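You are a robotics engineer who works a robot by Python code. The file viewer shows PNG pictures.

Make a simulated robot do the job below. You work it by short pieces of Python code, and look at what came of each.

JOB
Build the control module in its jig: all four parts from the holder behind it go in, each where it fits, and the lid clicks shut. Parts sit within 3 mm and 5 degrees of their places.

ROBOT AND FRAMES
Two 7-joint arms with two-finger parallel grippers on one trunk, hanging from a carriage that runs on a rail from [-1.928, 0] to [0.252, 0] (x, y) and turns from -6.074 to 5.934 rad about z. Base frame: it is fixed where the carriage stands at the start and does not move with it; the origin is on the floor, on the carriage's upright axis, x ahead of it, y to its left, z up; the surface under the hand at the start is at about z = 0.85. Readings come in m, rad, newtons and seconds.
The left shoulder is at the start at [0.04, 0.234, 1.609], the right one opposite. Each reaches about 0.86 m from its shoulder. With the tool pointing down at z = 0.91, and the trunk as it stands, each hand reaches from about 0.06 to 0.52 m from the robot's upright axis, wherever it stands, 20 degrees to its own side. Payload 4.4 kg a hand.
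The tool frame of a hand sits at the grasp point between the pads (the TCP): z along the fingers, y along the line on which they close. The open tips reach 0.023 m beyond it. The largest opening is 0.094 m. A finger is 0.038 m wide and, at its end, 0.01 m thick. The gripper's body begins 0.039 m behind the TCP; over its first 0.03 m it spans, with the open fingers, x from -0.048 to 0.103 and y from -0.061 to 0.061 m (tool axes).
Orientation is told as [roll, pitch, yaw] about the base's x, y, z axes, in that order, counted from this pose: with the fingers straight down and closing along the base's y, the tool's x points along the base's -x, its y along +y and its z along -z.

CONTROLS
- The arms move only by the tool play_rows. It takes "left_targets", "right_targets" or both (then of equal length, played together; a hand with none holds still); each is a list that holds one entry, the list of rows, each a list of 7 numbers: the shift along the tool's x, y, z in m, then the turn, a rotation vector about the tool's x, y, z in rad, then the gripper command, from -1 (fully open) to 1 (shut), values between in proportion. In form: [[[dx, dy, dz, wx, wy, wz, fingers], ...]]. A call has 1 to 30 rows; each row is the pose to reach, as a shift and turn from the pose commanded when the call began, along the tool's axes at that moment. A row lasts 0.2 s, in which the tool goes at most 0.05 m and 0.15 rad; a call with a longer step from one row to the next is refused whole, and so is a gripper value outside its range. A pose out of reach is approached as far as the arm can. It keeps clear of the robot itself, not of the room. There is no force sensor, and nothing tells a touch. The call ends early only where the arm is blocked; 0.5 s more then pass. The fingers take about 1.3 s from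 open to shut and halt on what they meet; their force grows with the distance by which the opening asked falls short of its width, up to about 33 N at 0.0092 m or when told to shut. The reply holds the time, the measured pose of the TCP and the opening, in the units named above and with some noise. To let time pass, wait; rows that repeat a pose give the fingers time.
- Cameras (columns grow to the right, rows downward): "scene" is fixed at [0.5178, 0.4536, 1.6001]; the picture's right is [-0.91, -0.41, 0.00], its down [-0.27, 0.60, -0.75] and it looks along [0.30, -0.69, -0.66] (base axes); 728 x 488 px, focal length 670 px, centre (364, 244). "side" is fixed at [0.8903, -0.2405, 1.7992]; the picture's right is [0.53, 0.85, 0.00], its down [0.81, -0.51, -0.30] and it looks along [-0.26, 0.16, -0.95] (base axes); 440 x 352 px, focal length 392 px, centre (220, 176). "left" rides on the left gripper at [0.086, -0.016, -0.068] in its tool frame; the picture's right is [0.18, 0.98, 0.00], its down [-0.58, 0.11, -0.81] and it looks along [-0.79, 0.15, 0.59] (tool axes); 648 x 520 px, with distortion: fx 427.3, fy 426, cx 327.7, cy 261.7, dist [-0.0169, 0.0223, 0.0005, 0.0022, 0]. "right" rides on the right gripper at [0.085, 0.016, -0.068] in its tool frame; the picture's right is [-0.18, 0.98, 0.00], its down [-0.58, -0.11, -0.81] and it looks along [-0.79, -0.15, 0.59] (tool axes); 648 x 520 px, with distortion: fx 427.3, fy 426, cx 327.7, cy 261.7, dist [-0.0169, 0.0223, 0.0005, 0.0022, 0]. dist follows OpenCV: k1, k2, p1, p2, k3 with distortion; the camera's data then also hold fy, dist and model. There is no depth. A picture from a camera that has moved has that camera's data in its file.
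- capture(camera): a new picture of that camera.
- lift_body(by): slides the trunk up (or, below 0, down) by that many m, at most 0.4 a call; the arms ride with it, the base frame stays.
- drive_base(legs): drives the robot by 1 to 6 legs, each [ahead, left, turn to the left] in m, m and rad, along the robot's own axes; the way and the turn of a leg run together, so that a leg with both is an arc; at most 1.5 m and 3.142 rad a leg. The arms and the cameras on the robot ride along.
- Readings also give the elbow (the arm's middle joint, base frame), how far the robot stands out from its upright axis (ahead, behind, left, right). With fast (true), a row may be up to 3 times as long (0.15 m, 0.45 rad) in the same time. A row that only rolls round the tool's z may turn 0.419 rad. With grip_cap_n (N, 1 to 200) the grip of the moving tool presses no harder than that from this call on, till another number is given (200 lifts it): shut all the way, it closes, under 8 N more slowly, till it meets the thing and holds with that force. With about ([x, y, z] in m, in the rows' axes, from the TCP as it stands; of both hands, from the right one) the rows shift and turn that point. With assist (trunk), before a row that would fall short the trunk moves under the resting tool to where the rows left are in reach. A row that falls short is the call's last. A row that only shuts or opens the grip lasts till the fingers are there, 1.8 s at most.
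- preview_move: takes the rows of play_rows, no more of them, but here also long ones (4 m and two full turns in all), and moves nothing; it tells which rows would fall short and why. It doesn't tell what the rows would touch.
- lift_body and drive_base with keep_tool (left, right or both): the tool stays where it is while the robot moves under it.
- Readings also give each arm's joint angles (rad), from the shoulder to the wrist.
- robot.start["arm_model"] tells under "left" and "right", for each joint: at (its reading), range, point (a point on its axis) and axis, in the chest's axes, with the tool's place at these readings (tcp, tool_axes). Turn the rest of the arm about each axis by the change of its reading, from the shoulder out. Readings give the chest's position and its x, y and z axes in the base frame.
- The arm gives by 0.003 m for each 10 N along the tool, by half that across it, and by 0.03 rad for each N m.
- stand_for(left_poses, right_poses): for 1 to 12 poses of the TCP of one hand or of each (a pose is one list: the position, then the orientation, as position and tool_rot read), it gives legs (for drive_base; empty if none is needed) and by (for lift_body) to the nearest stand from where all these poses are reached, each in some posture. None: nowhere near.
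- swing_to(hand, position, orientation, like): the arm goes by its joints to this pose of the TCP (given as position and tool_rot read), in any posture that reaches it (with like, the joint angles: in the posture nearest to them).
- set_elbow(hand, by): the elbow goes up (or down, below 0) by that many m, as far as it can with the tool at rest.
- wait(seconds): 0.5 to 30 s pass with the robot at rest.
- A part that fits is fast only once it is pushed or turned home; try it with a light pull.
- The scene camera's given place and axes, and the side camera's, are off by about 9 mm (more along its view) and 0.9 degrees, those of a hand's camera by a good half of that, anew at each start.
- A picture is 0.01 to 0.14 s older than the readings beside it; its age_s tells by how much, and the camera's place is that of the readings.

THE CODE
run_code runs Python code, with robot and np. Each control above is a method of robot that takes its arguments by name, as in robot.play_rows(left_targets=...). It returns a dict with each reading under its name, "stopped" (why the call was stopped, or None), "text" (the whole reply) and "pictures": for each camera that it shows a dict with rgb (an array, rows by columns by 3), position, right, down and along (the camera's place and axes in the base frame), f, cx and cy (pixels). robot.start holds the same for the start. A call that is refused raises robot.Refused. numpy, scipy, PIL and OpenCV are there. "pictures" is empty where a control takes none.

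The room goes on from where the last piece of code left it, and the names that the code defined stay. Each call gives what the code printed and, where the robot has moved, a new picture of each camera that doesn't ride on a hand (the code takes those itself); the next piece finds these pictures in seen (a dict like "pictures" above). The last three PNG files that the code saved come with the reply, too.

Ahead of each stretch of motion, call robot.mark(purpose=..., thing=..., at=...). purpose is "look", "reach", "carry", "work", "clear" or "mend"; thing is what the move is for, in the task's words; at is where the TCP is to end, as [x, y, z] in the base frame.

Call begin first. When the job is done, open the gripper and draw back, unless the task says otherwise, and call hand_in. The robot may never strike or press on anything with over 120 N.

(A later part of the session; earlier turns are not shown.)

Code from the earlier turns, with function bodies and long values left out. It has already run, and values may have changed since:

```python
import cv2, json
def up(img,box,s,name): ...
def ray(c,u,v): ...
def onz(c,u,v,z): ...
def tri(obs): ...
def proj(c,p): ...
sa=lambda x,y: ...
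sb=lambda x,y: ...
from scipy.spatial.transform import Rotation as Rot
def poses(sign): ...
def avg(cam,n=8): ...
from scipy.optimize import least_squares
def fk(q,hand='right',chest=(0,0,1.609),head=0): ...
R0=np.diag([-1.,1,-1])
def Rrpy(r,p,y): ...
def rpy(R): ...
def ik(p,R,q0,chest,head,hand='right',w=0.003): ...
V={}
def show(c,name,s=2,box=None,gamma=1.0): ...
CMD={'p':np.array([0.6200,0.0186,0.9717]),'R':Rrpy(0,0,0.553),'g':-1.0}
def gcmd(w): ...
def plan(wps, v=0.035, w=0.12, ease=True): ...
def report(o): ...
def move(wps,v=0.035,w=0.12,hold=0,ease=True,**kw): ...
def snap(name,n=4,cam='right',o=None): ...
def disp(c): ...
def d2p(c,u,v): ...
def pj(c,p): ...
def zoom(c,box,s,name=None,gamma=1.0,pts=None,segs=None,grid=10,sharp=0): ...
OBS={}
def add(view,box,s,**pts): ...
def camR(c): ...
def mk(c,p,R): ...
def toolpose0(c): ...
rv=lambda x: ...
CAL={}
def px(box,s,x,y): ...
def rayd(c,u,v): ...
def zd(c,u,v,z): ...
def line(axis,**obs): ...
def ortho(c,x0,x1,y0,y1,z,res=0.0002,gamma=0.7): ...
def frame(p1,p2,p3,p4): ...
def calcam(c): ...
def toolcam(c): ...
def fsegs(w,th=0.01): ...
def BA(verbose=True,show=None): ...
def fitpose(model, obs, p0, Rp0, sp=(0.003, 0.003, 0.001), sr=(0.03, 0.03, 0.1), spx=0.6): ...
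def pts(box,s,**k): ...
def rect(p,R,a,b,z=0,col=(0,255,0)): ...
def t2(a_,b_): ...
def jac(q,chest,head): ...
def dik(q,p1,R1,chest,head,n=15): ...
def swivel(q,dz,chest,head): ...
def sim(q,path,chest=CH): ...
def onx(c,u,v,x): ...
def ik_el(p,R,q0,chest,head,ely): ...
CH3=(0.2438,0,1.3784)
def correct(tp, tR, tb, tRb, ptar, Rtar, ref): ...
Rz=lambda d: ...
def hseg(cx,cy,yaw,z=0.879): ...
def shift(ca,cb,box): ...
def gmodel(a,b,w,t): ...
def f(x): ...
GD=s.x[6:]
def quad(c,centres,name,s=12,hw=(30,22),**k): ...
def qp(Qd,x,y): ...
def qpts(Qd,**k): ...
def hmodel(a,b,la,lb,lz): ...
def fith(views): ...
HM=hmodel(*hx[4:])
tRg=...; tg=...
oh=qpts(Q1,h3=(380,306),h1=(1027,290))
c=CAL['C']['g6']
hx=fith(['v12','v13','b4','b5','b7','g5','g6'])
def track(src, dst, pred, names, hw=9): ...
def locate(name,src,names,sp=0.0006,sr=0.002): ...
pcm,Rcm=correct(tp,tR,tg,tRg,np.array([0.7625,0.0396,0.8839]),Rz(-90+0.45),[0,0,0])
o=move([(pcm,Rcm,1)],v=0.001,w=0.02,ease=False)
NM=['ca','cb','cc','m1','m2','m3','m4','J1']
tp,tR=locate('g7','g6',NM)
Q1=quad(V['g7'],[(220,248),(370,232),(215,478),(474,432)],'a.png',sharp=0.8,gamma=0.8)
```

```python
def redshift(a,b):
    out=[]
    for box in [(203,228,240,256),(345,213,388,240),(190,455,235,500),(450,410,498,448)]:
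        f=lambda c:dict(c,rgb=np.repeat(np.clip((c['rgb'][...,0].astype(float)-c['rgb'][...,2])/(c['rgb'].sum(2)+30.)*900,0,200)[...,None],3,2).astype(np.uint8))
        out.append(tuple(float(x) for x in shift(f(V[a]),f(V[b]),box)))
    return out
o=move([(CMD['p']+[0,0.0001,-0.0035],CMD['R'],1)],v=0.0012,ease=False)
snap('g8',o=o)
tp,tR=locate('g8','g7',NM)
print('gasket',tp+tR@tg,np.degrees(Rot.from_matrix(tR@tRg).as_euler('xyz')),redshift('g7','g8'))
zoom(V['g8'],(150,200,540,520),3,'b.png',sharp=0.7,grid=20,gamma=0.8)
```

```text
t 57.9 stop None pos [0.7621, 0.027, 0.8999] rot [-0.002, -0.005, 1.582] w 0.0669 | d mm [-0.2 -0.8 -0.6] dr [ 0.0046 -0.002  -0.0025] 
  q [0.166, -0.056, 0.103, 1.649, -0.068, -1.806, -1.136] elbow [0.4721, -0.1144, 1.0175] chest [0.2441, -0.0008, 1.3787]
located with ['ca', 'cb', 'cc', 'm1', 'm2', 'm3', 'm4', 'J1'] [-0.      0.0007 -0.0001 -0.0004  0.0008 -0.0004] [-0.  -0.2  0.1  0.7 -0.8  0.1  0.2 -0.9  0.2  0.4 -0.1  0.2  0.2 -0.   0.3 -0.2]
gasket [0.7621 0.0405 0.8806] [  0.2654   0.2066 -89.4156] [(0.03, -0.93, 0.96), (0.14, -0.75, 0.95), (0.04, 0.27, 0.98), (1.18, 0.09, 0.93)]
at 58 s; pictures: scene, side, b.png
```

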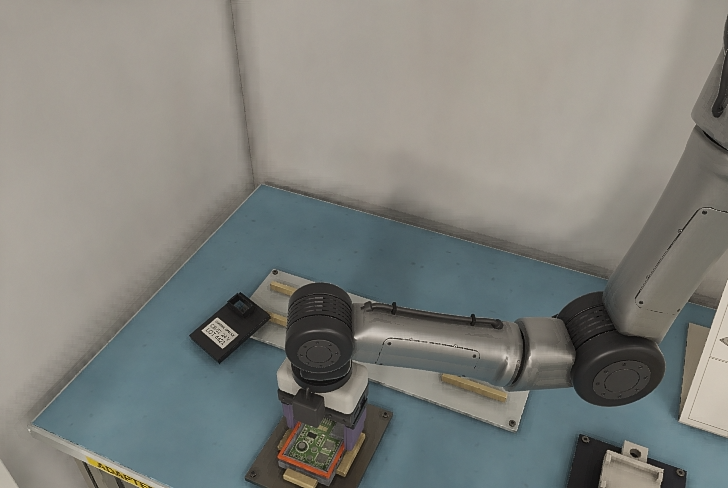

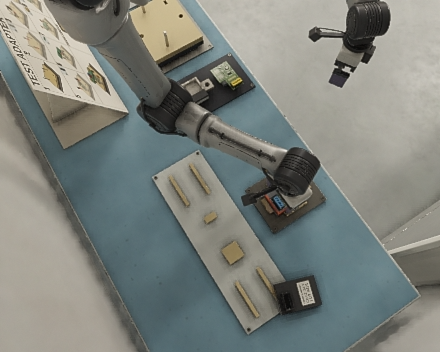

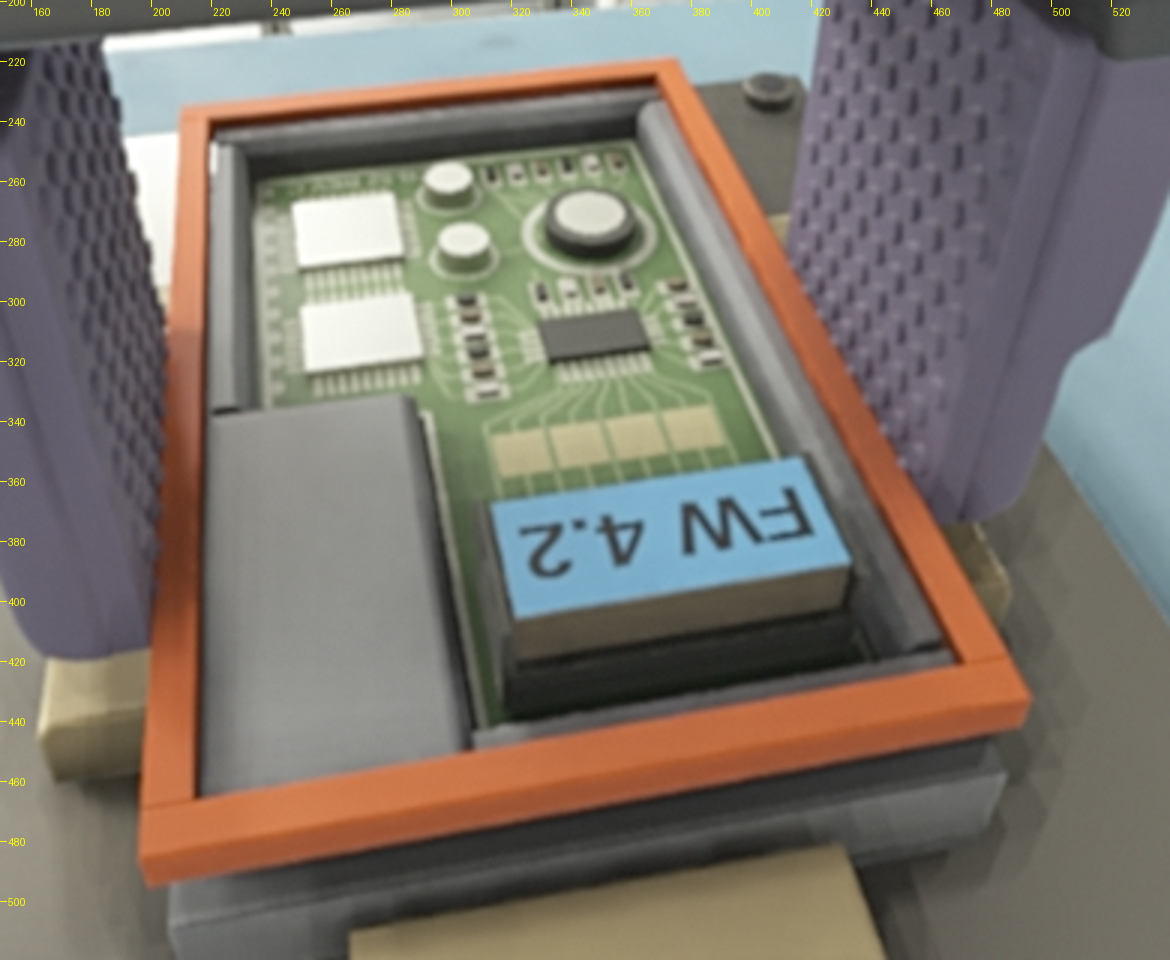

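```python
o=move([(CMD['p']+[0.0002,-0.0004,-0.0067],CMD['R'],1)],v=0.002,ease=False)
snap('g9',o=o)
tp,tR=locate('g9','g8',NM)
print('gasket',tp+tR@tg,np.degrees(Rot.from_matrix(tR@tRg).as_euler('xyz')))
zoom(V['g9'],(150,200,540,520),3,'b.png',sharp=0.7,grid=20,gamma=0.8,segs=rect(tp+tR@tg,tR@tRg,GD[0],GD[1]) and None)
```

```text
t 58.9 stop None pos [0.7634, 0.0274, 0.8939] rot [-0.001, 0.001, 1.584] w 0.0669 | d mm [ 0.9 -0.   0.1] dr [-0.0014 -0.0011 -0.0005] 
  q [0.166, -0.065, 0.113, 1.632, -0.086, -1.787, -1.148] elbow [0.4714, -0.1131, 1.01] chest [0.244, -0.0007, 1.3784]
located with ['ca', 'cb', 'cc', 'm1', 'm2', 'm3', 'm4', 'J1'] [-0.0002 -0.0001  0.0001 -0.0014  0.0019  0.0006] [ 0.3 -0.1  0.5  0.8 -3.7  0.8  0.3 -1.4  0.7  0.3  0.3  0.3  0.5 -0.1  0.8 -0.4]
gasket [0.7622 0.0399 0.8741] [  0.1528  -0.2042 -89.3542]
at 59 s; pictures: scene, side, b.png
```

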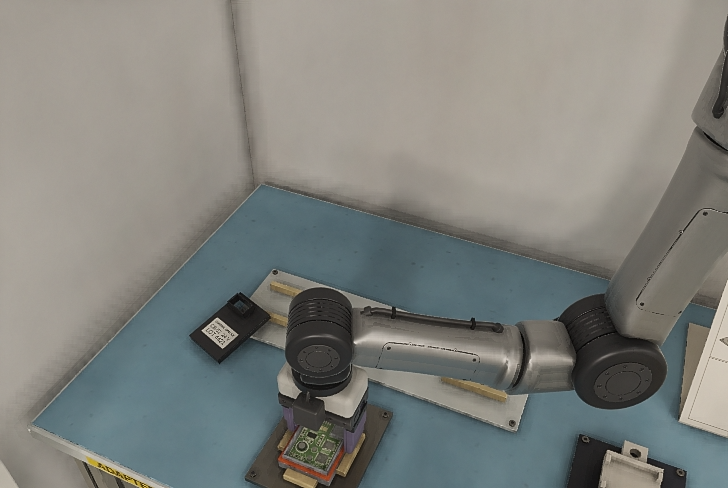

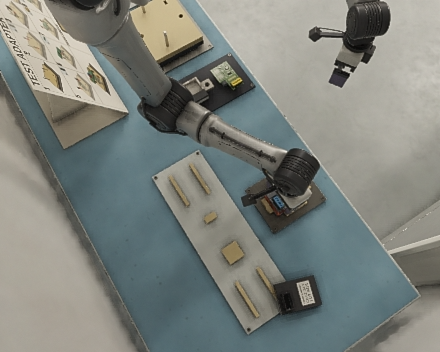

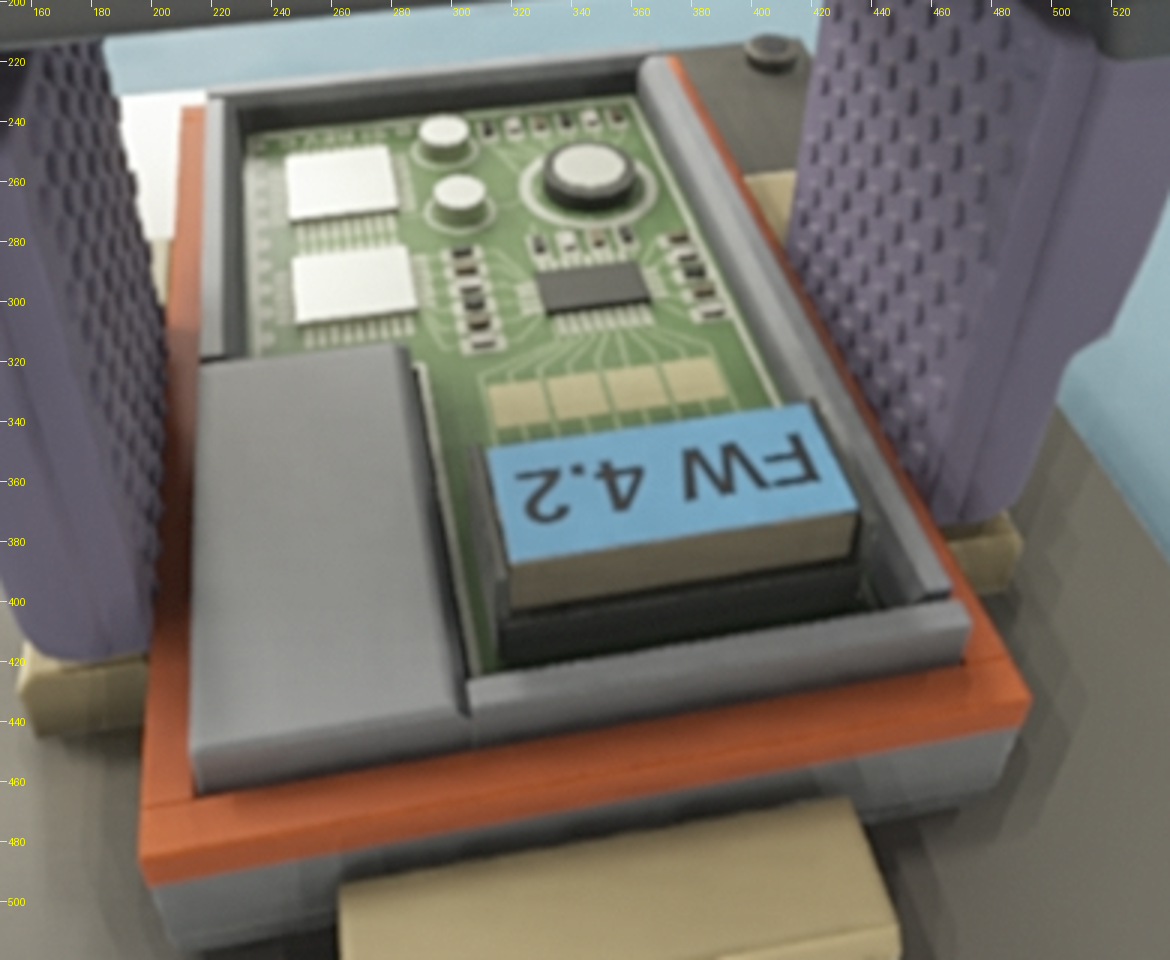

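```python
robot.mark(purpose='clear',thing='red gasket',at=(CMD['p']+[0,0,0.04]).tolist())
o=move([(CMD['p'],CMD['R'],gcmd(0.084))])
snap('g10',o=o)
print(shift(V['g9'],V['g10'],(200,470,250,500)),shift(V['g9'],V['g10'],(455,415,498,448)),shift(V['g9'],V['g10'],(330,262,365,285)))
sc=CAL['C']['scene'];sd_=CAL['C']['side']
V['s16']=mk(avg('scene',10),sc['position'],camR(sc));V['d16']=mk(avg('side',10),sd_['position'],camR(sd_))
zoom(V['s16'],(182,282,282,372),11,'a.png',gamma=0.5);zoom(V['d16'],(266,268,330,322),16,'b.png',gamma=0.5)
zoom(CAL['C']['g2'],(530,250,648,400),6,'c.png',gamma=0.6)
```

```text
t 59.6 stop None pos [0.7635, 0.0272, 0.8938] rot [-0.001, 0.001, 1.584] w 0.0839 | d mm [ 1.  -0.2  0. ] dr [-0.0014 -0.0011 -0.0005] 
  q [0.166, -0.065, 0.112, 1.632, -0.086, -1.787, -1.147] elbow [0.4714, -0.1131, 1.01] chest [0.2441, -0.0009, 1.3784]
(np.float64(-0.67), np.float64(0.36), 0.94) (np.float64(-0.75), np.float64(0.23), 0.99) (np.float64(-0.37), np.float64(-0.35), 0.98)
at 60 s; pictures: scene, side, a.png, b.png, c.png
```

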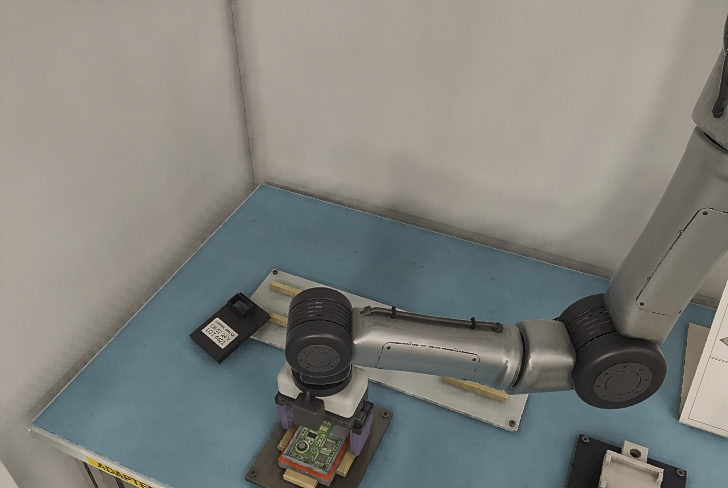

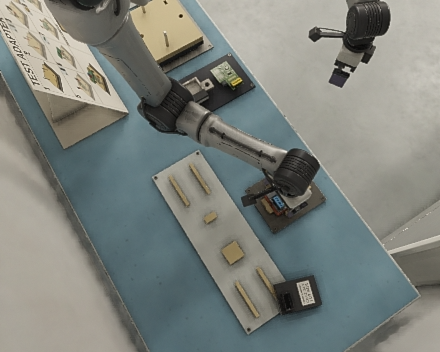

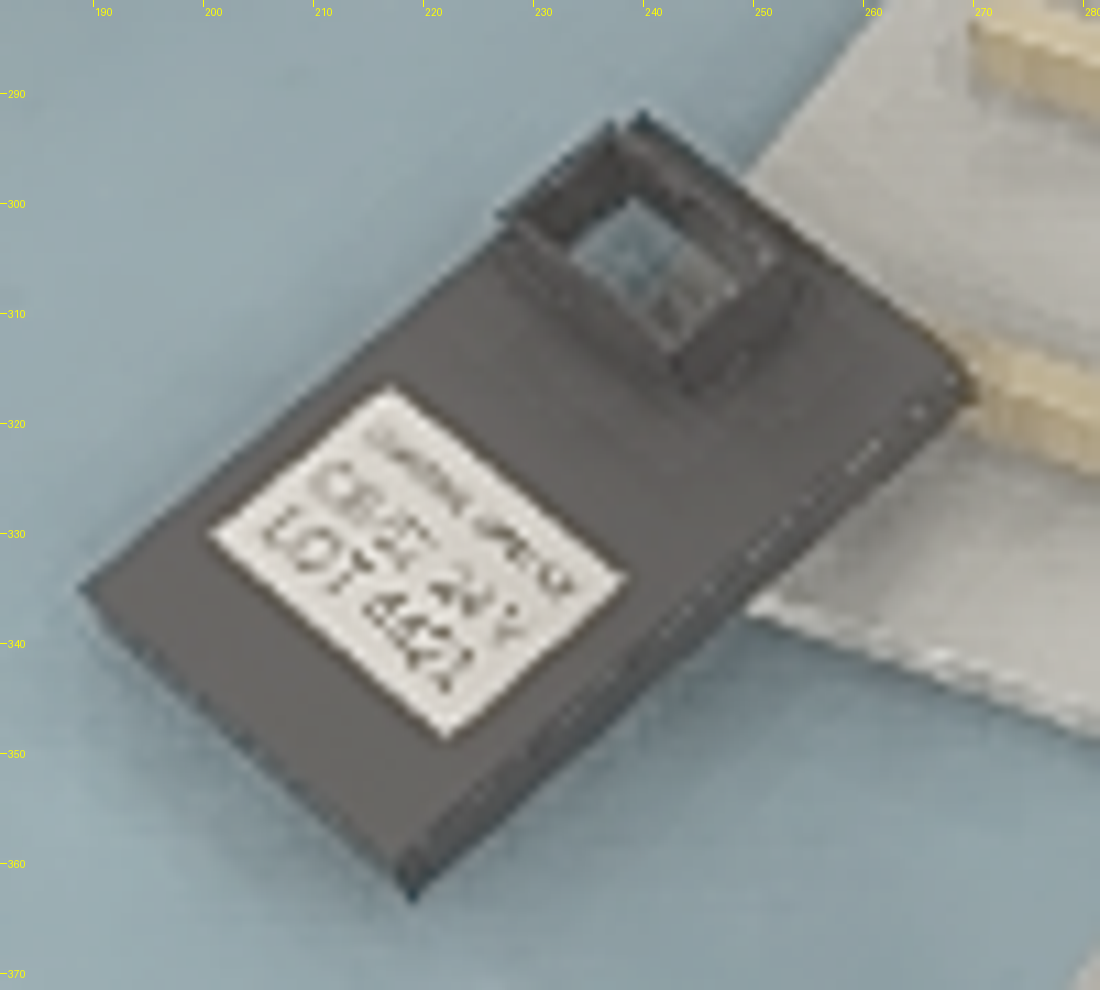

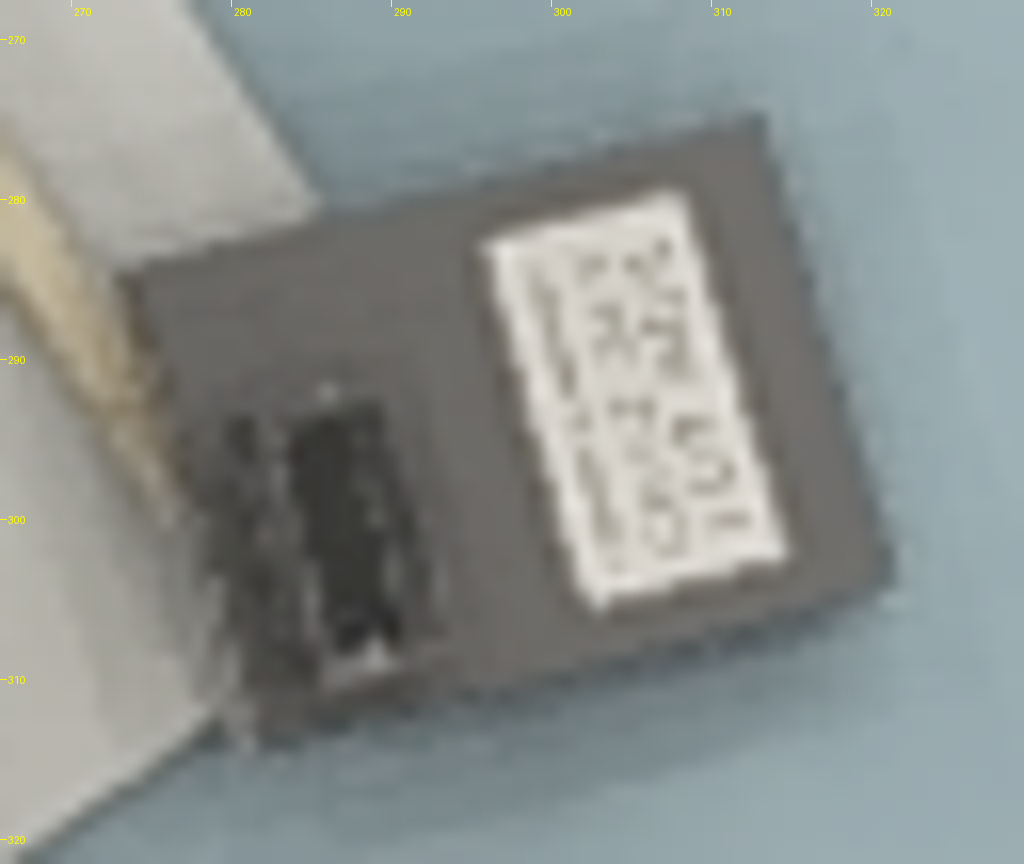

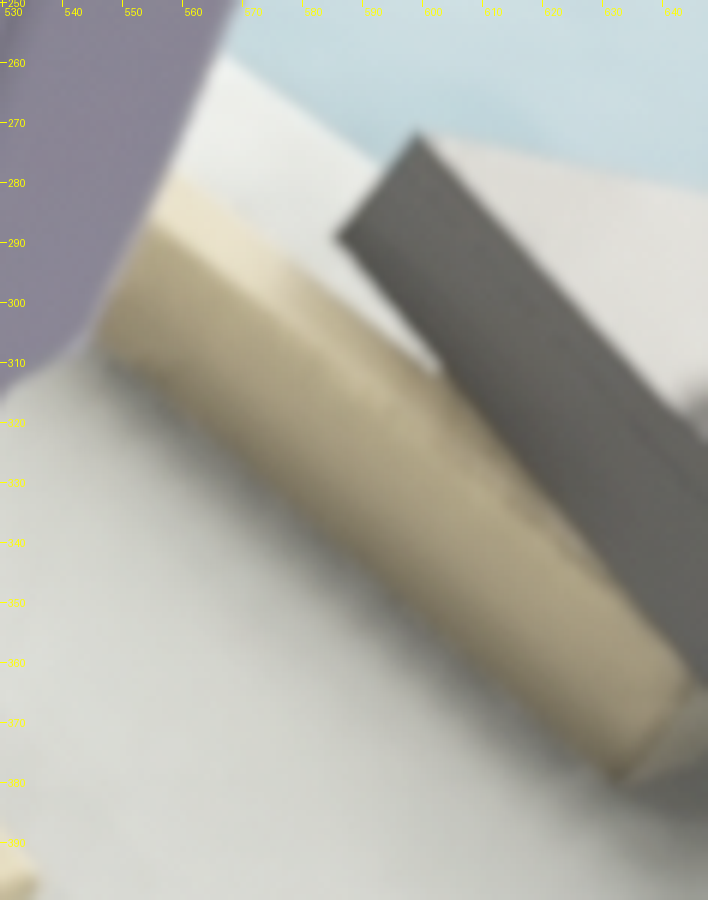

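```python
add('scene',(182,282),11,D1=(77,588),D2=(403,862),D3=(962,362),T1=(205,533),T2=(446,742),T3=(629,576),T4=(389,384))
add('side',(266,268),16,D1=(902,582),D2=(762,110),T1=(792,553),T2=(682,188),T3=(479,243),T4=(592,610))
add('g2',(530,250),6,D3=(419,128),D3b=(331,237));add('g1',(0,0),2,D3=(1111,887),D3b=(1086,914))
for v in ['g7','g8','g9']: OBS['_'+v]=OBS.pop(v)
OLD={k:OBS.pop(k) for k in list(OBS) if k[0]=='_'}
BA([],show='DT');X=CAL['X']
Q=np.array([X[k] for k in ['D1','D2','D3','T1','T2','T3','T4']]);n=np.linalg.svd(Q-Q.mean(0))[2][2];n*=np.sign(n[2])
u=X['D2']-X['D3'];u-=n*(n@u);print(np.linalg.norm(u),np.linalg.norm(X['D1']-X['D2']));u/=np.linalg.norm(u);dR_=np.stack([u,np.cross(n,u),n],1);dc=(X['D1']+X['D3'])/2
print(dc,np.degrees(Rot.from_matrix(dR_).as_euler('xyz')))
Rg=dR_@R0;ph=dc+dR_@np.array([-0.03,0,0.06]);print(ph,rpy(Rg))
path=[(CMD['p']+[0,0,0.03],rpy(CMD['R'])),([0.80,0.0,0.955],(0,0,1.52)),([0.93,-0.085,0.955],(0,0.08,1.32)),(ph,rpy(Rg))]
sim(np.array(o['right_joint angles']),path+[(dc+dR_@np.array([-0.012,0,0.017]),rpy(Rg))],CH3);
```

```text
cost 76.21308976425694 647 mount [ 0.0017 -0.0005 -0.0041 -0.0085  0.0098  0.0003 -0.0008  0.001   0.0001] sd [0.0003 0.0002 0.0005 0.0013 0.0013 0.0012 0.0002 0.0001 0.0005]
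F [[-1.2, 0.5], [-0.3, 0.4], [0.3, 0.2], [0.3, -0.2], [0.6, 0.1], [-0.1, -0.5], [0.9, -1.3]]
D1 [ 1.0191 -0.0388  0.8625] [1.3 1.2 2.1]
D2 [ 0.9545 -0.0174  0.8619] [1.2 1.1 2. ]
D3 [ 0.9234 -0.1093  0.8784] [0.4 0.7 0.8]
D3b [ 0.9224 -0.1105  0.8674] [0.6 0.9 1.1]
T1 [ 1.0066 -0.0509  0.8668] [1.2 1.2 2.1]
T2 [ 0.9578 -0.034   0.8658] [1.1 1.1 2. ]
T3 [ 0.9482 -0.0643  0.8712] [1.1 1.2 2. ]
T4 [ 0.9967 -0.0805  0.871 ] [1.2 1.2 2.1]
0.09844860175603524 0.06803441397196737
[ 0.9712 -0.0741  0.8704] [-0.6963  9.5127 71.3309]
[ 0.9643 -0.0925  0.9346] [-0.0122  0.166   1.245 ]
    [0.7625 0.0274 0.9238] [ 0.18 -0.07  0.11  1.71 -0.09 -1.88 -1.15] [ 0.4733 -0.1086  1.0163]
    [0.8, 0.0, 0.955] [ 0.26 -0.02  0.18  1.7  -0.06 -1.95 -1.16] [ 0.5073 -0.1125  1.0241]
    [0.93, -0.085, 0.955] [ 0.51  0.18  0.3   1.26 -0.07 -1.83 -1.14] [ 0.6156 -0.1371  1.0727]
    [ 0.9643 -0.0925  0.9346] [ 0.62  0.22  0.27  0.99 -0.14 -1.72 -1.06] [ 0.6506 -0.1317  1.1014]
    [ 0.9682 -0.0825  0.8892] [ 0.67  0.22  0.26  0.77 -0.14 -1.54 -1.03] [ 0.6612 -0.1235  1.113 ]
at 60 s; pictures: none, as the robot has not moved
```

```python
o=move([(np.array(path[0][0]),CMD['R'],CMD['g'])],v=0.015)
snap('g11',o=o)
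robot.mark(purpose='reach',thing='lid',at=[0.968,-0.0825,0.888])
ph=dc+dR_@np.array([-0.025,0,0.055])
o=move([(np.array(p_),Rrpy(*r_),CMD['g']) for p_,r_ in path[1:3]]+[(ph,Rg,CMD['g'])],v=[0.03,0.035,0.018])
snap('d1',o=o);show(V['d1'],'a.png',gamma=0.8)
zoom(V['g11'],(180,270,520,520),4,'b.png',sharp=0.7,grid=20,gamma=0.8)
```

```text
t 60.8 stop None pos [0.7624, 0.027, 0.9235] rot [-0.001, 0.001, 1.584] w 0.0839 | d mm [-0.1 -0.4 -0.3] dr [-0.0014 -0.0011 -0.0005] 
  q [0.178, -0.063, 0.105, 1.71, -0.086, -1.88, -1.148] elbow [0.4756, -0.1083, 1.017] chest [0.2441, -0.0009, 1.3784]
t 63.4 stop None pos [0.9651, -0.0882, 0.9292] rot [-0.012, 0.164, 1.247] w 0.0839 | d mm [-0.5  0.4  0.4] dr [ 0.002  -0.0005  0.002 ] 
  q [0.632, 0.227, 0.262, 0.955, -0.126, -1.693, -1.049] elbow [0.6532, -0.1319, 1.1057] chest [0.2439, -0.0009, 1.3782]
at 63 s; pictures: scene, side, a.png, b.png
```

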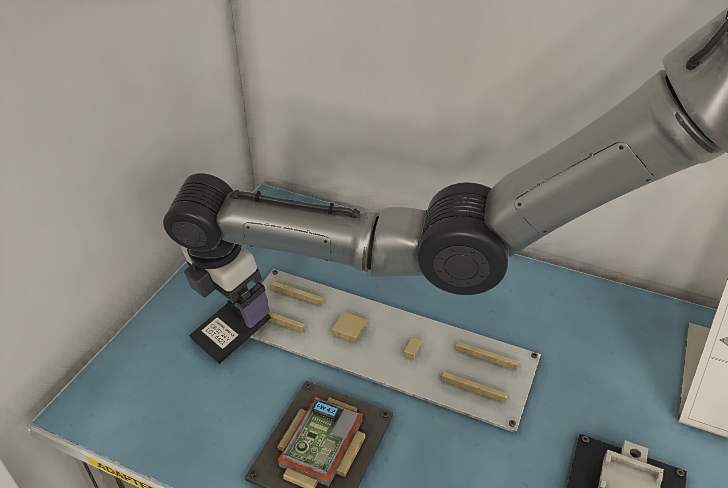

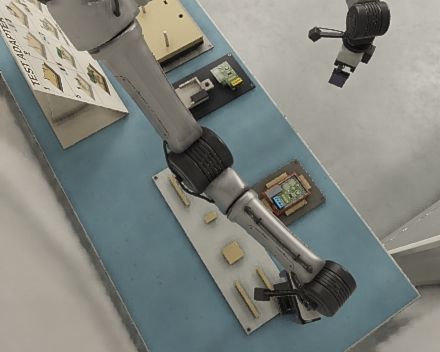

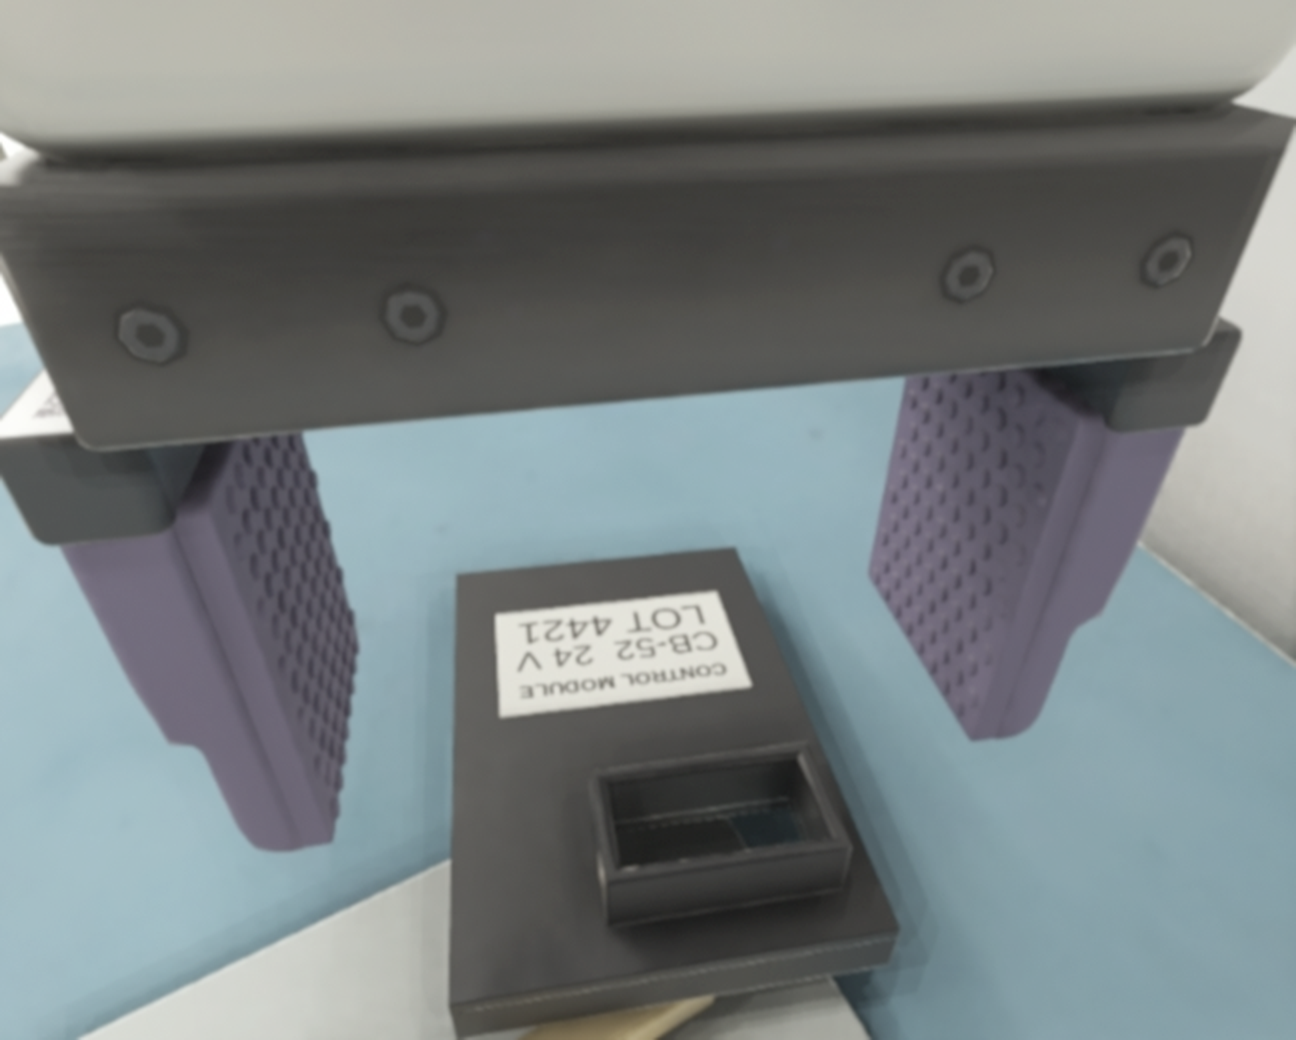

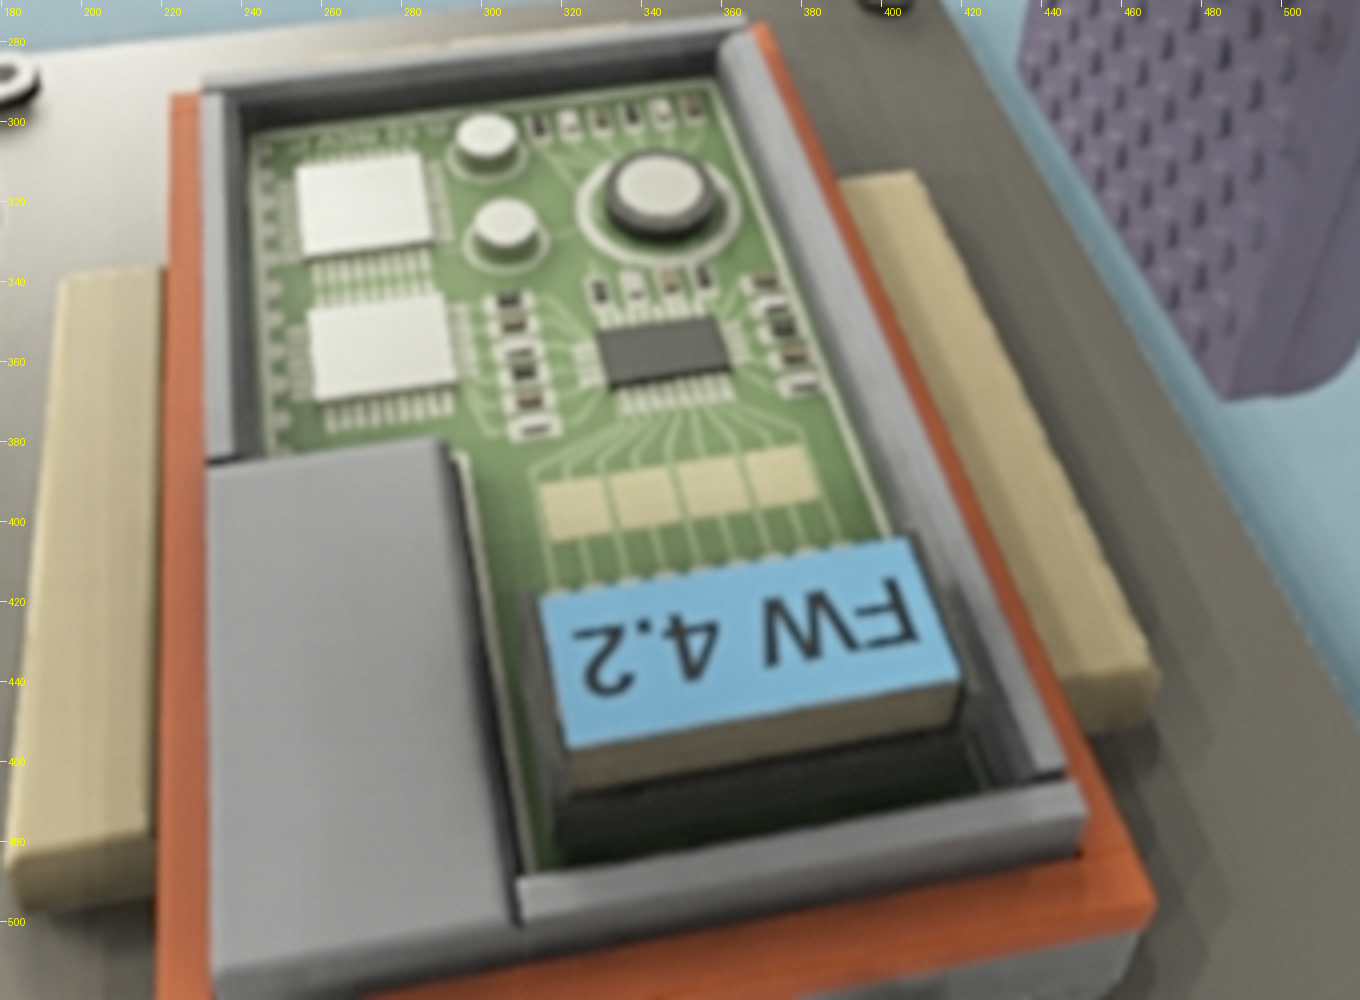

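```python
Q1=quad(V['d1'],[(240,296),(360,286),(240,498),(432,468)],'a.png',sharp=0.8,gamma=0.55)
zoom(V['d1'],(235,325,455,475),6,'b.png',sharp=0.8,grid=20,gamma=0.5)
```

```text
at 63 s; pictures: a.png, b.png
```

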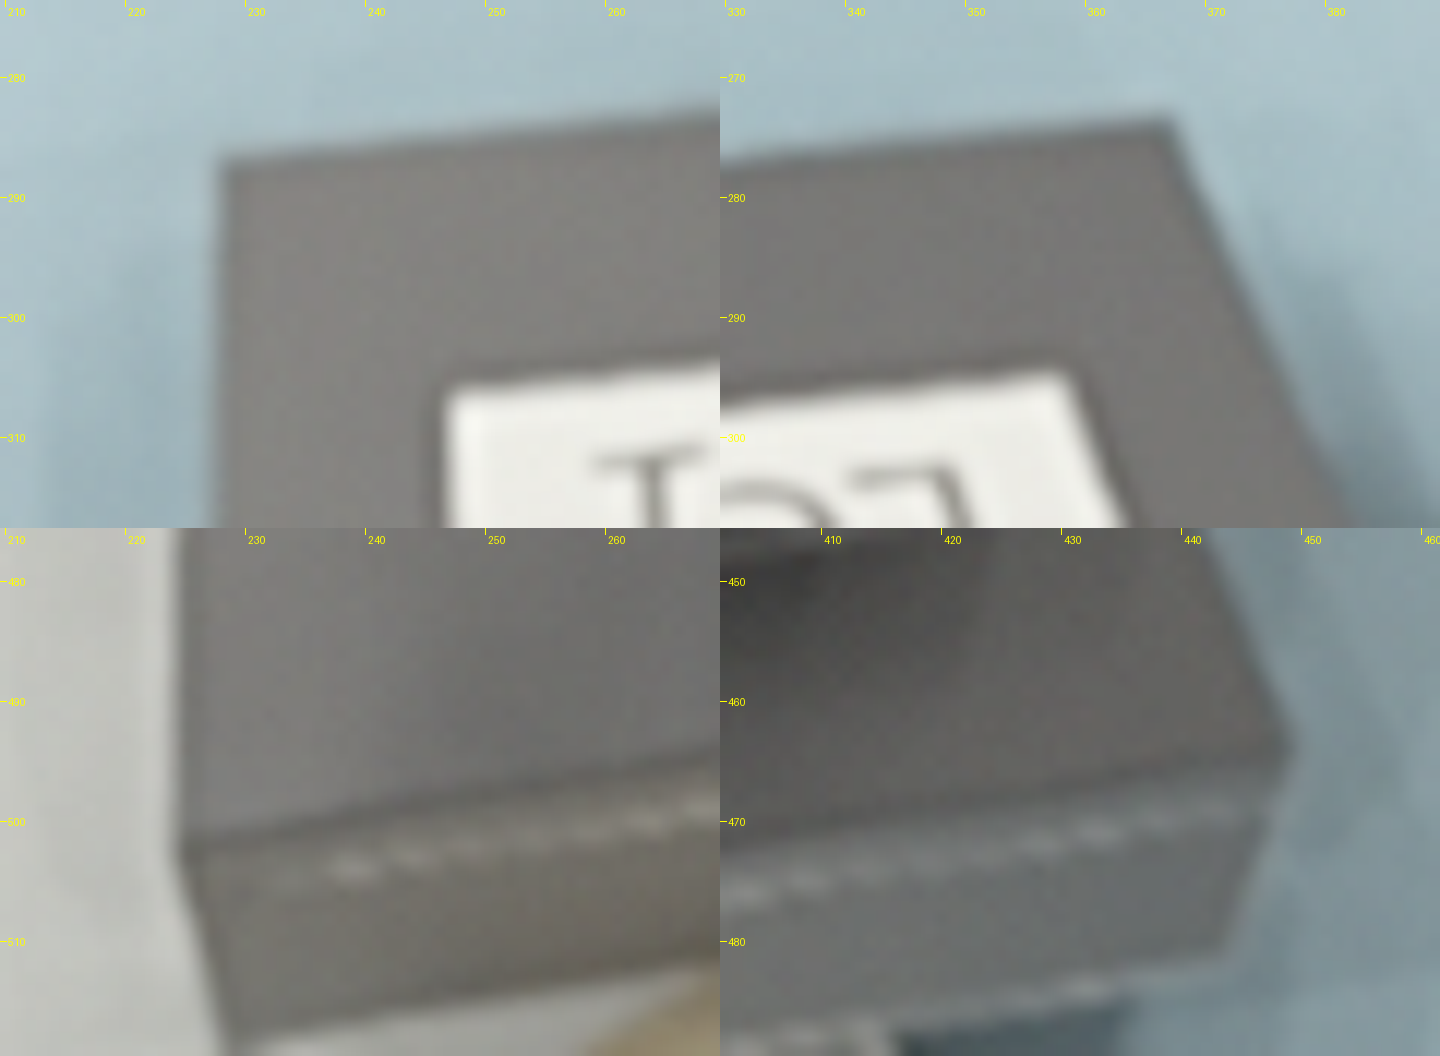

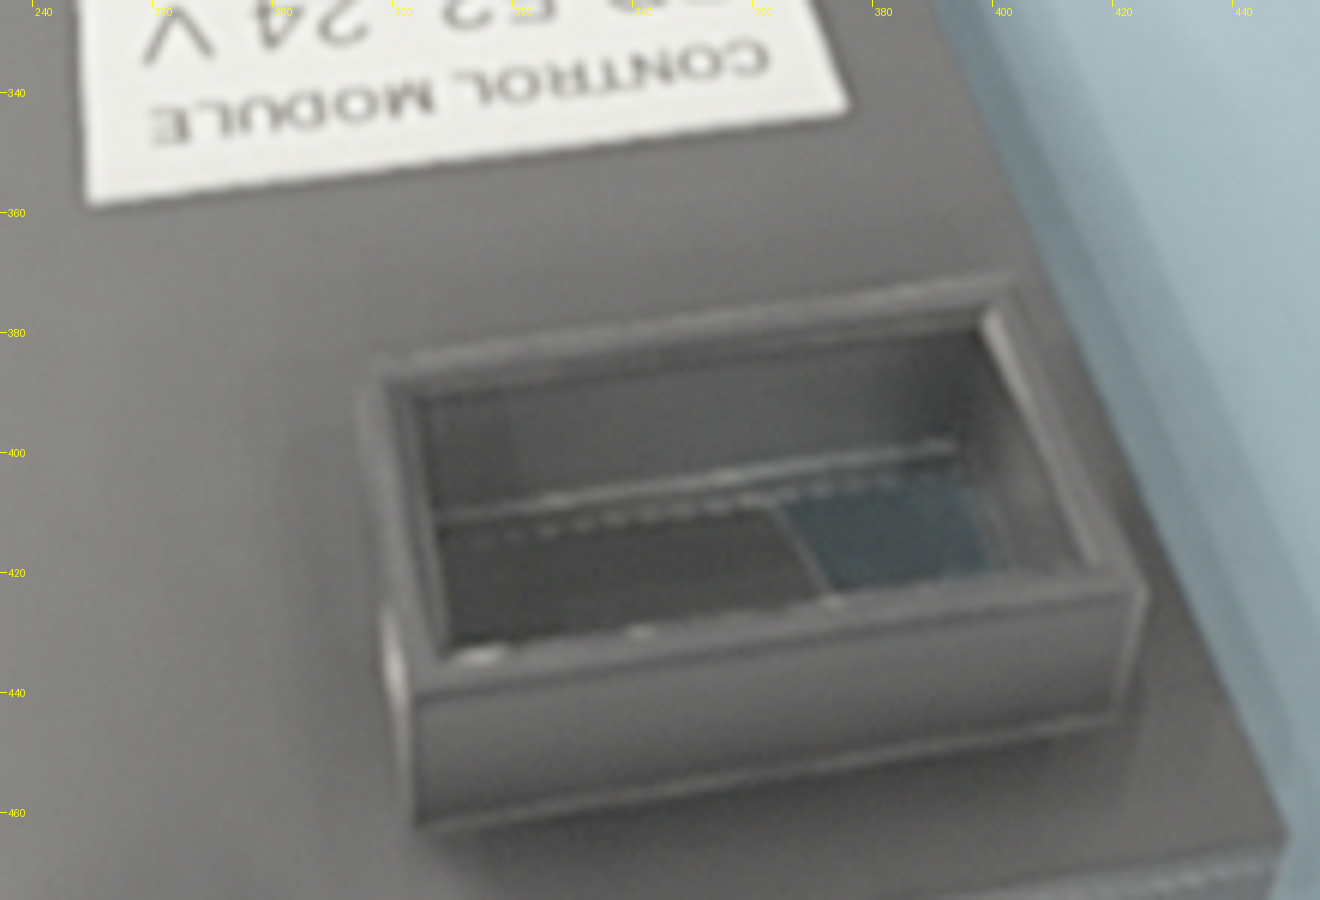

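```python
od=qpts(Q1,D2=(218,156),D1=(1176,117),T2=(444,390),T1=(1067,366),D3=(171,858),D4=(1299,746),D4b=(1227,960),D3b=(226,1052));od.update(pts((235,325),6,T3=(86,208),T4=(853,110)))
OBS['d1']=od;OBS['side'].pop('D1',None);OBS['side'].pop('D2',None)
BA(['d1'],show='DT');X=CAL['X'];C=CAL['C']
def dmodel(a,b,h,t1,t2,tb,tv):
    M={}
    for k,(s1,s2) in {'1':(1,-1),'2':(1,1),'3':(-1,1),'4':(-1,-1)}.items():
        M['D'+k]=np.array([s1*a,s2*b,0]);M['D'+k+'b']=M['D'+k]-[0,0,h];M['T'+k]=np.array([t1 if s1>0 else t2,tv+s2*tb,0.0002])
    return M
def f(x):
    M=dmodel(*x[6:]);R=rv(x[3:6])@dR_;p=dc+x[:3];r=[]
    for v in ('d1','g2','g1','side','scene'):
        d=OBS[v];ks=[k for k in d if k in M];r.append((pj(C[v],[p+R@M[k] for k in ks])-np.array([d[k] for k in ks])).ravel())
    return np.concatenate(r)
s=least_squares(f,np.r_[np.zeros(6),.05,.034,.011,.034,.002,.026,0],x_scale=0.001);print(s.x,s.fun.round(1))
dc2=dc+s.x[:3];dR2=rv(s.x[3:6])@dR_;DD=s.x[6:];DM=dmodel(*DD);print(dc2,np.degrees(Rot.from_matrix(dR2).as_euler('xyz')))
for k in ['D1b','D2b','D3b','D4b']: print(k,dc2+dR2@DM[k])
def onplane(c,uv,p,R,h):
    o_,d=rayd(c,*uv);t=(R[:,2]@(p+R[:,2]*h-o_))/(R[:,2]@d);return R.T@(o_+d*t-p)
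print('collar foot',[onplane(C['d1'],px((235,325),6,*q),dc2,dR2,0) for q in [(413,830),(1118,718)]])
for h in (0.008,0.010): print('collar top',[onplane(C['d1'],px((235,325),6,*q),dc2,dR2,h) for q in [(410,700),(1148,592),(358,372),(1012,272)]])
```

```text
cost 80.180835988381 665 mount [ 0.0017 -0.0005 -0.0041 -0.0085  0.0095  0.0004 -0.0008  0.001   0.    ] sd [0.0002 0.0002 0.0005 0.0013 0.0013 0.0011 0.0002 0.0001 0.0005]
d1 [-0.0001  0.0005  0.0003  0.0002  0.0001  0.0001] {'D2': [-0.2, 0.2], 'D1': [0.0, -0.0], 'T2': [-0.1, -0.0], 'T1': [0.1, -0.2], 'D3': [0.2, -0.4], 'D3b': [-0.3, 0.2], 'T3': [-0.0, 0.0], 'T4': [0.1, -0.1]}
F [[-1.2, 0.5], [-0.3, 0.4], [0.4, 0.2], [0.3, -0.1], [0.6, 0.1], [-0.0, -0.5], [0.9, -1.3]]
D1 [ 1.0202 -0.0399  0.8607] [0.7 0.7 1. ]
D2 [ 0.9558 -0.0178  0.8614] [0.5 0.7 1. ]
D3 [ 0.9234 -0.1097  0.8785] [0.3 0.5 0.7]
D3b [ 0.9228 -0.1113  0.8681] [0.3 0.5 0.8]
T1 [ 1.0069 -0.0519  0.8647] [0.7 0.7 1.1]
T2 [ 0.9587 -0.0349  0.8643] [0.5 0.7 1. ]
T3 [ 0.9485 -0.0646  0.8708] [0.4 0.6 1. ]
T4 [ 0.9966 -0.0808  0.8703] [0.6 0.6 1.1]
[ 0.0004 -0.0009 -0.0003 -0.006   0.0099 -0.0122  0.0494  0.034   0.0105  0.0341  0.0028  0.0255 -0.0001] [-0.5  0.4  0.1 -0.6  0.   0.   0.  -0.1  0.2 -0.5 -0.1  0.3  0.1 -0.1 -0.   0.3 -0.1  0.   0.2  0.3 -0.  -0.2  0.5 -0.2 -0.3 -0.1 -0.1  0.3 -0.3  0.2 -0.
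  0.5  0.4  0.  -0.2 -0.2  0.4 -0.5 -0.7 -0.3  0.1  0.   0.3  0.6 -0.1  0.1 -0.2  0.8 -0.   0.3]
[ 0.9716 -0.075   0.8701] [-0.2667 10.0206 70.704 ]
D1b [ 1.0193 -0.042   0.8513]
D2b [ 0.9551 -0.0195  0.851 ]
D3b [ 0.9229 -0.1114  0.8682]
D4b [ 0.9871 -0.1339  0.8686]
collar foot [array([-0.0416,  0.0102, -0.    ]), array([-0.0417, -0.0276, -0.    ])]
collar top [array([-0.0393,  0.0099,  0.008 ]), array([-0.0397, -0.0288,  0.008 ]), array([-0.0189,  0.0101,  0.008 ]), array([-0.0182, -0.0286,  0.008 ])]
collar top [array([-0.0406,  0.01  ,  0.01  ]), array([-0.0409, -0.0281,  0.01  ]), array([-0.0205,  0.0102,  0.01  ]), array([-0.0198, -0.0279,  0.01  ])]
at 63 s; pictures: none, as the robot has not moved
```

```python
tp,tR=CAL['TP']['d1']
Rg=dR2@R0;pg=dc2+dR2@np.array([-0.012,0,-0.007+0.0231])
pgc=pg+(CMD['p']-tp);Rgc=(CMD['R']@tR.T)@Rg;print(pgc,rpy(Rgc))
o=move([(pgc-Rg[:,2]*0.016,Rgc,gcmd(0.077)),(pgc,Rgc,gcmd(0.077))],v=[0.014,0.006])
assert np.linalg.norm(np.array(o['right_position'])-pgc)<0.003
o=move([(pgc,Rgc,1)],grip_cap_n=200)
snap('d2',o=o)
zoom(calcam(V['d2']),(120,190,560,520),3,'a.png',sharp=0.7,grid=20,segs=rect(dc2,dR2,DD[0],DD[1]),gamma=0.7)
```

```text
[ 0.9691 -0.0844  0.8879] [-0.0051  0.177   1.2325]
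t 65.0 stop None pos [0.9693, -0.0838, 0.8868] rot [-0.006, 0.181, 1.232] w 0.0766 | d mm [ 0.2  0.6 -1.1] dr [-0.0041  0.0005 -0.0003] 
  q [0.684, 0.23, 0.248, 0.735, -0.138, -1.541, -1.005] elbow [0.6668, -0.1269, 1.1165] chest [0.2441, -0.0008, 1.3782]
t 66.1 stop None pos [0.9695, -0.084, 0.8868] rot [-0.006, 0.181, 1.232] w 0.0671 | d mm [ 0.4  0.4 -1.1] dr [-0.0041  0.0005 -0.0003] 
  q [0.684, 0.232, 0.248, 0.733, -0.138, -1.541, -1.005] elbow [0.6668, -0.1269, 1.1165] chest [0.2441, -0.0009, 1.3782]
at 66 s; pictures: scene, side, a.png
```

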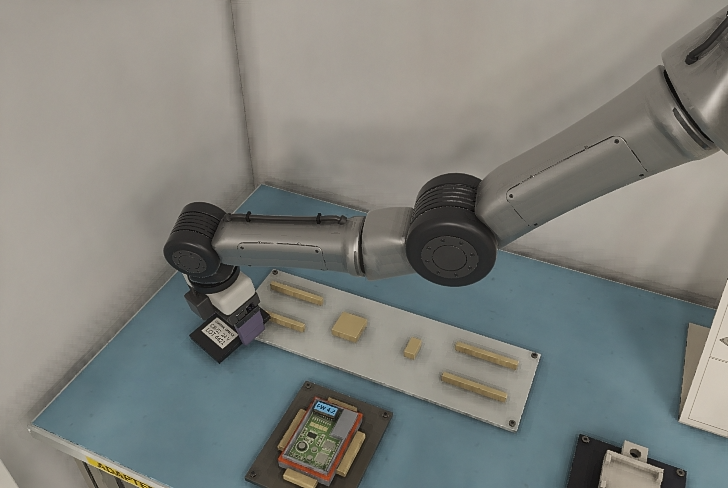

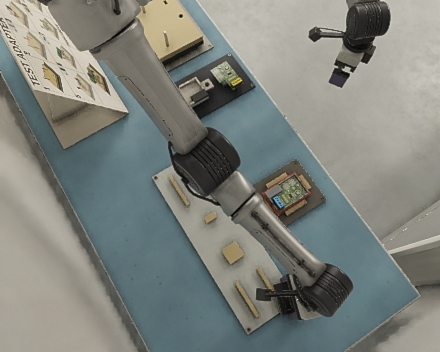

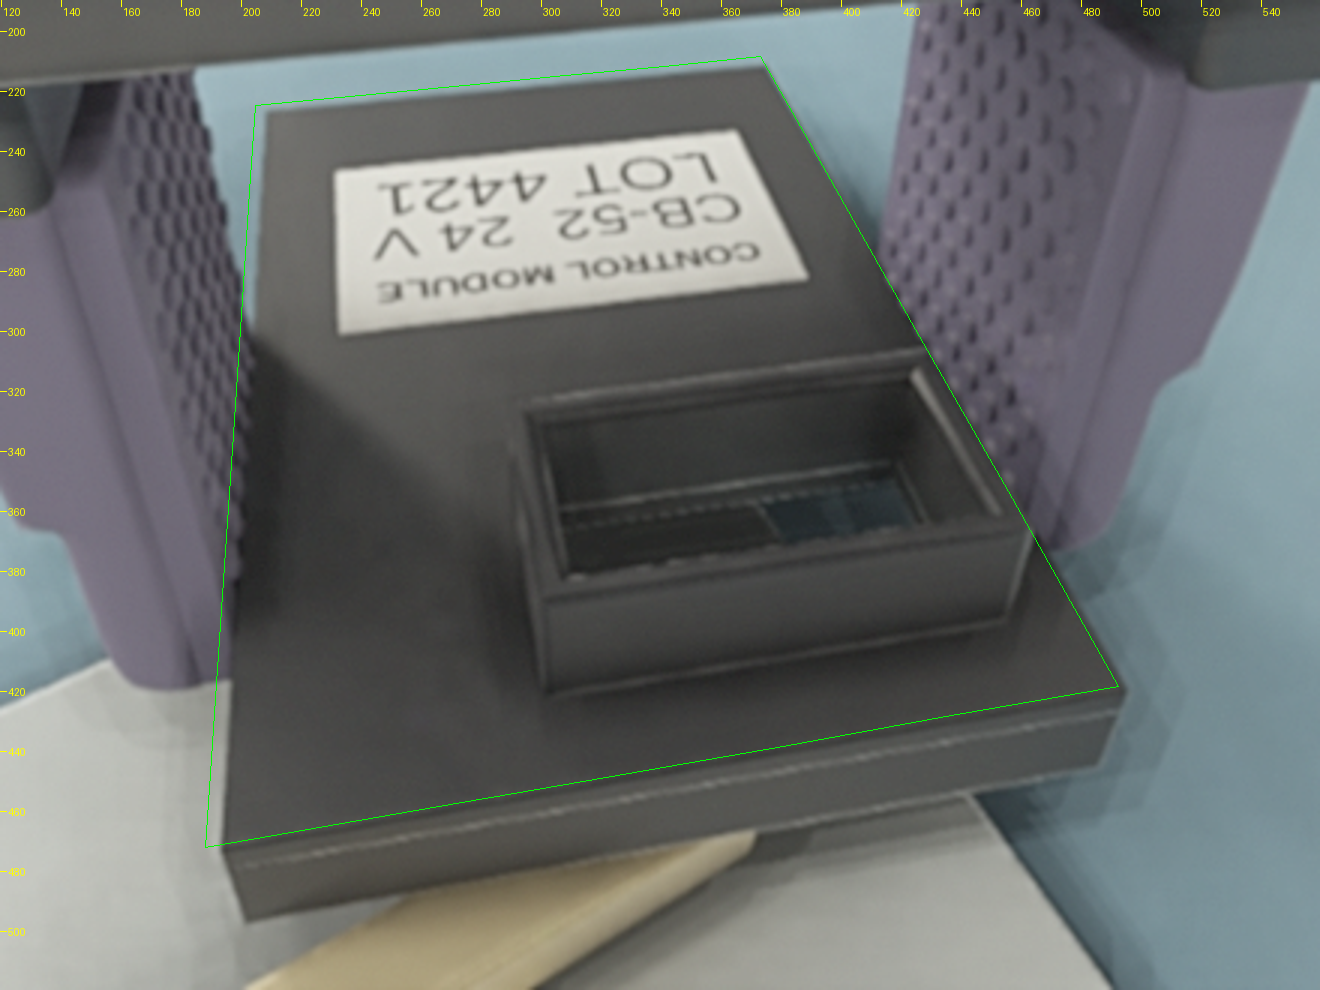

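```python
robot.mark(purpose='carry',thing='lid',at=[0.7625,0.0278,0.901])
path=[(CMD['p']+[0,0,0.02],rpy(CMD['R'])),([0.945,-0.072,0.938],(0,0.11,1.30)),([0.80,0.012,0.94],(0,0.0,1.55)),([0.765,0.027,0.932],(0,0,1.58)),([0.7625,0.0280,0.9185],(0,0,1.581))]
sim(np.array(o['right_joint angles']),path,CH3)
o=move([(np.array(p_),Rrpy(*r_),1) for p_,r_ in path],v=[0.012,0.025,0.035,0.025,0.010],w=0.1)
snap('d3',o=o);X=CAL['X']
zoom(calcam(V['d3']),(100,190,580,520),3,'a.png',sharp=0.7,grid=20,pts=[X[k] for k in ['J1','J3','PC1','PC3']],gamma=0.7)
zoom(calcam(V['g11']),(100,240,580,520),3,'b.png',sharp=0.7,grid=20,pts=[X[k] for k in ['J1','J3','PC1','PC3']],gamma=0.7)
```

```text
[ 0.9691 -0.0844  0.9079] [ 0.67  0.23  0.25  0.83 -0.13 -1.62 -1.02] [ 0.6613 -0.126   1.1126]
    [0.945, -0.072, 0.938] [ 0.57  0.19  0.27  1.11 -0.09 -1.76 -1.09] [ 0.6314 -0.1286  1.0858]
    [0.8, 0.012, 0.94] [ 0.26 -0.02  0.15  1.65 -0.06 -1.91 -1.16] [ 0.5073 -0.1114  1.0243]
    [0.765, 0.027, 0.932] [ 0.19 -0.06  0.1   1.72 -0.08 -1.9  -1.14] [ 0.4779 -0.1094  1.0171]
    [0.7625, 0.028, 0.9185] [ 0.18 -0.06  0.1   1.69 -0.08 -1.86 -1.14] [ 0.4735 -0.1108  1.0159]
t 69.0 stop None pos [0.7627, 0.0283, 0.919] rot [-0.002, 0.001, 1.579] w 0.0671 | d mm [0.2 0.3 0.5] dr [-0.001 -0.002 -0.002] 
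  q [0.176, -0.068, 0.11, 1.693, -0.091, -1.861, -1.148] elbow [0.4702, -0.1108, 1.0165] chest [0.2451, 0.0008, 1.3801]
at 69 s; pictures: scene, side, a.png, b.png
```

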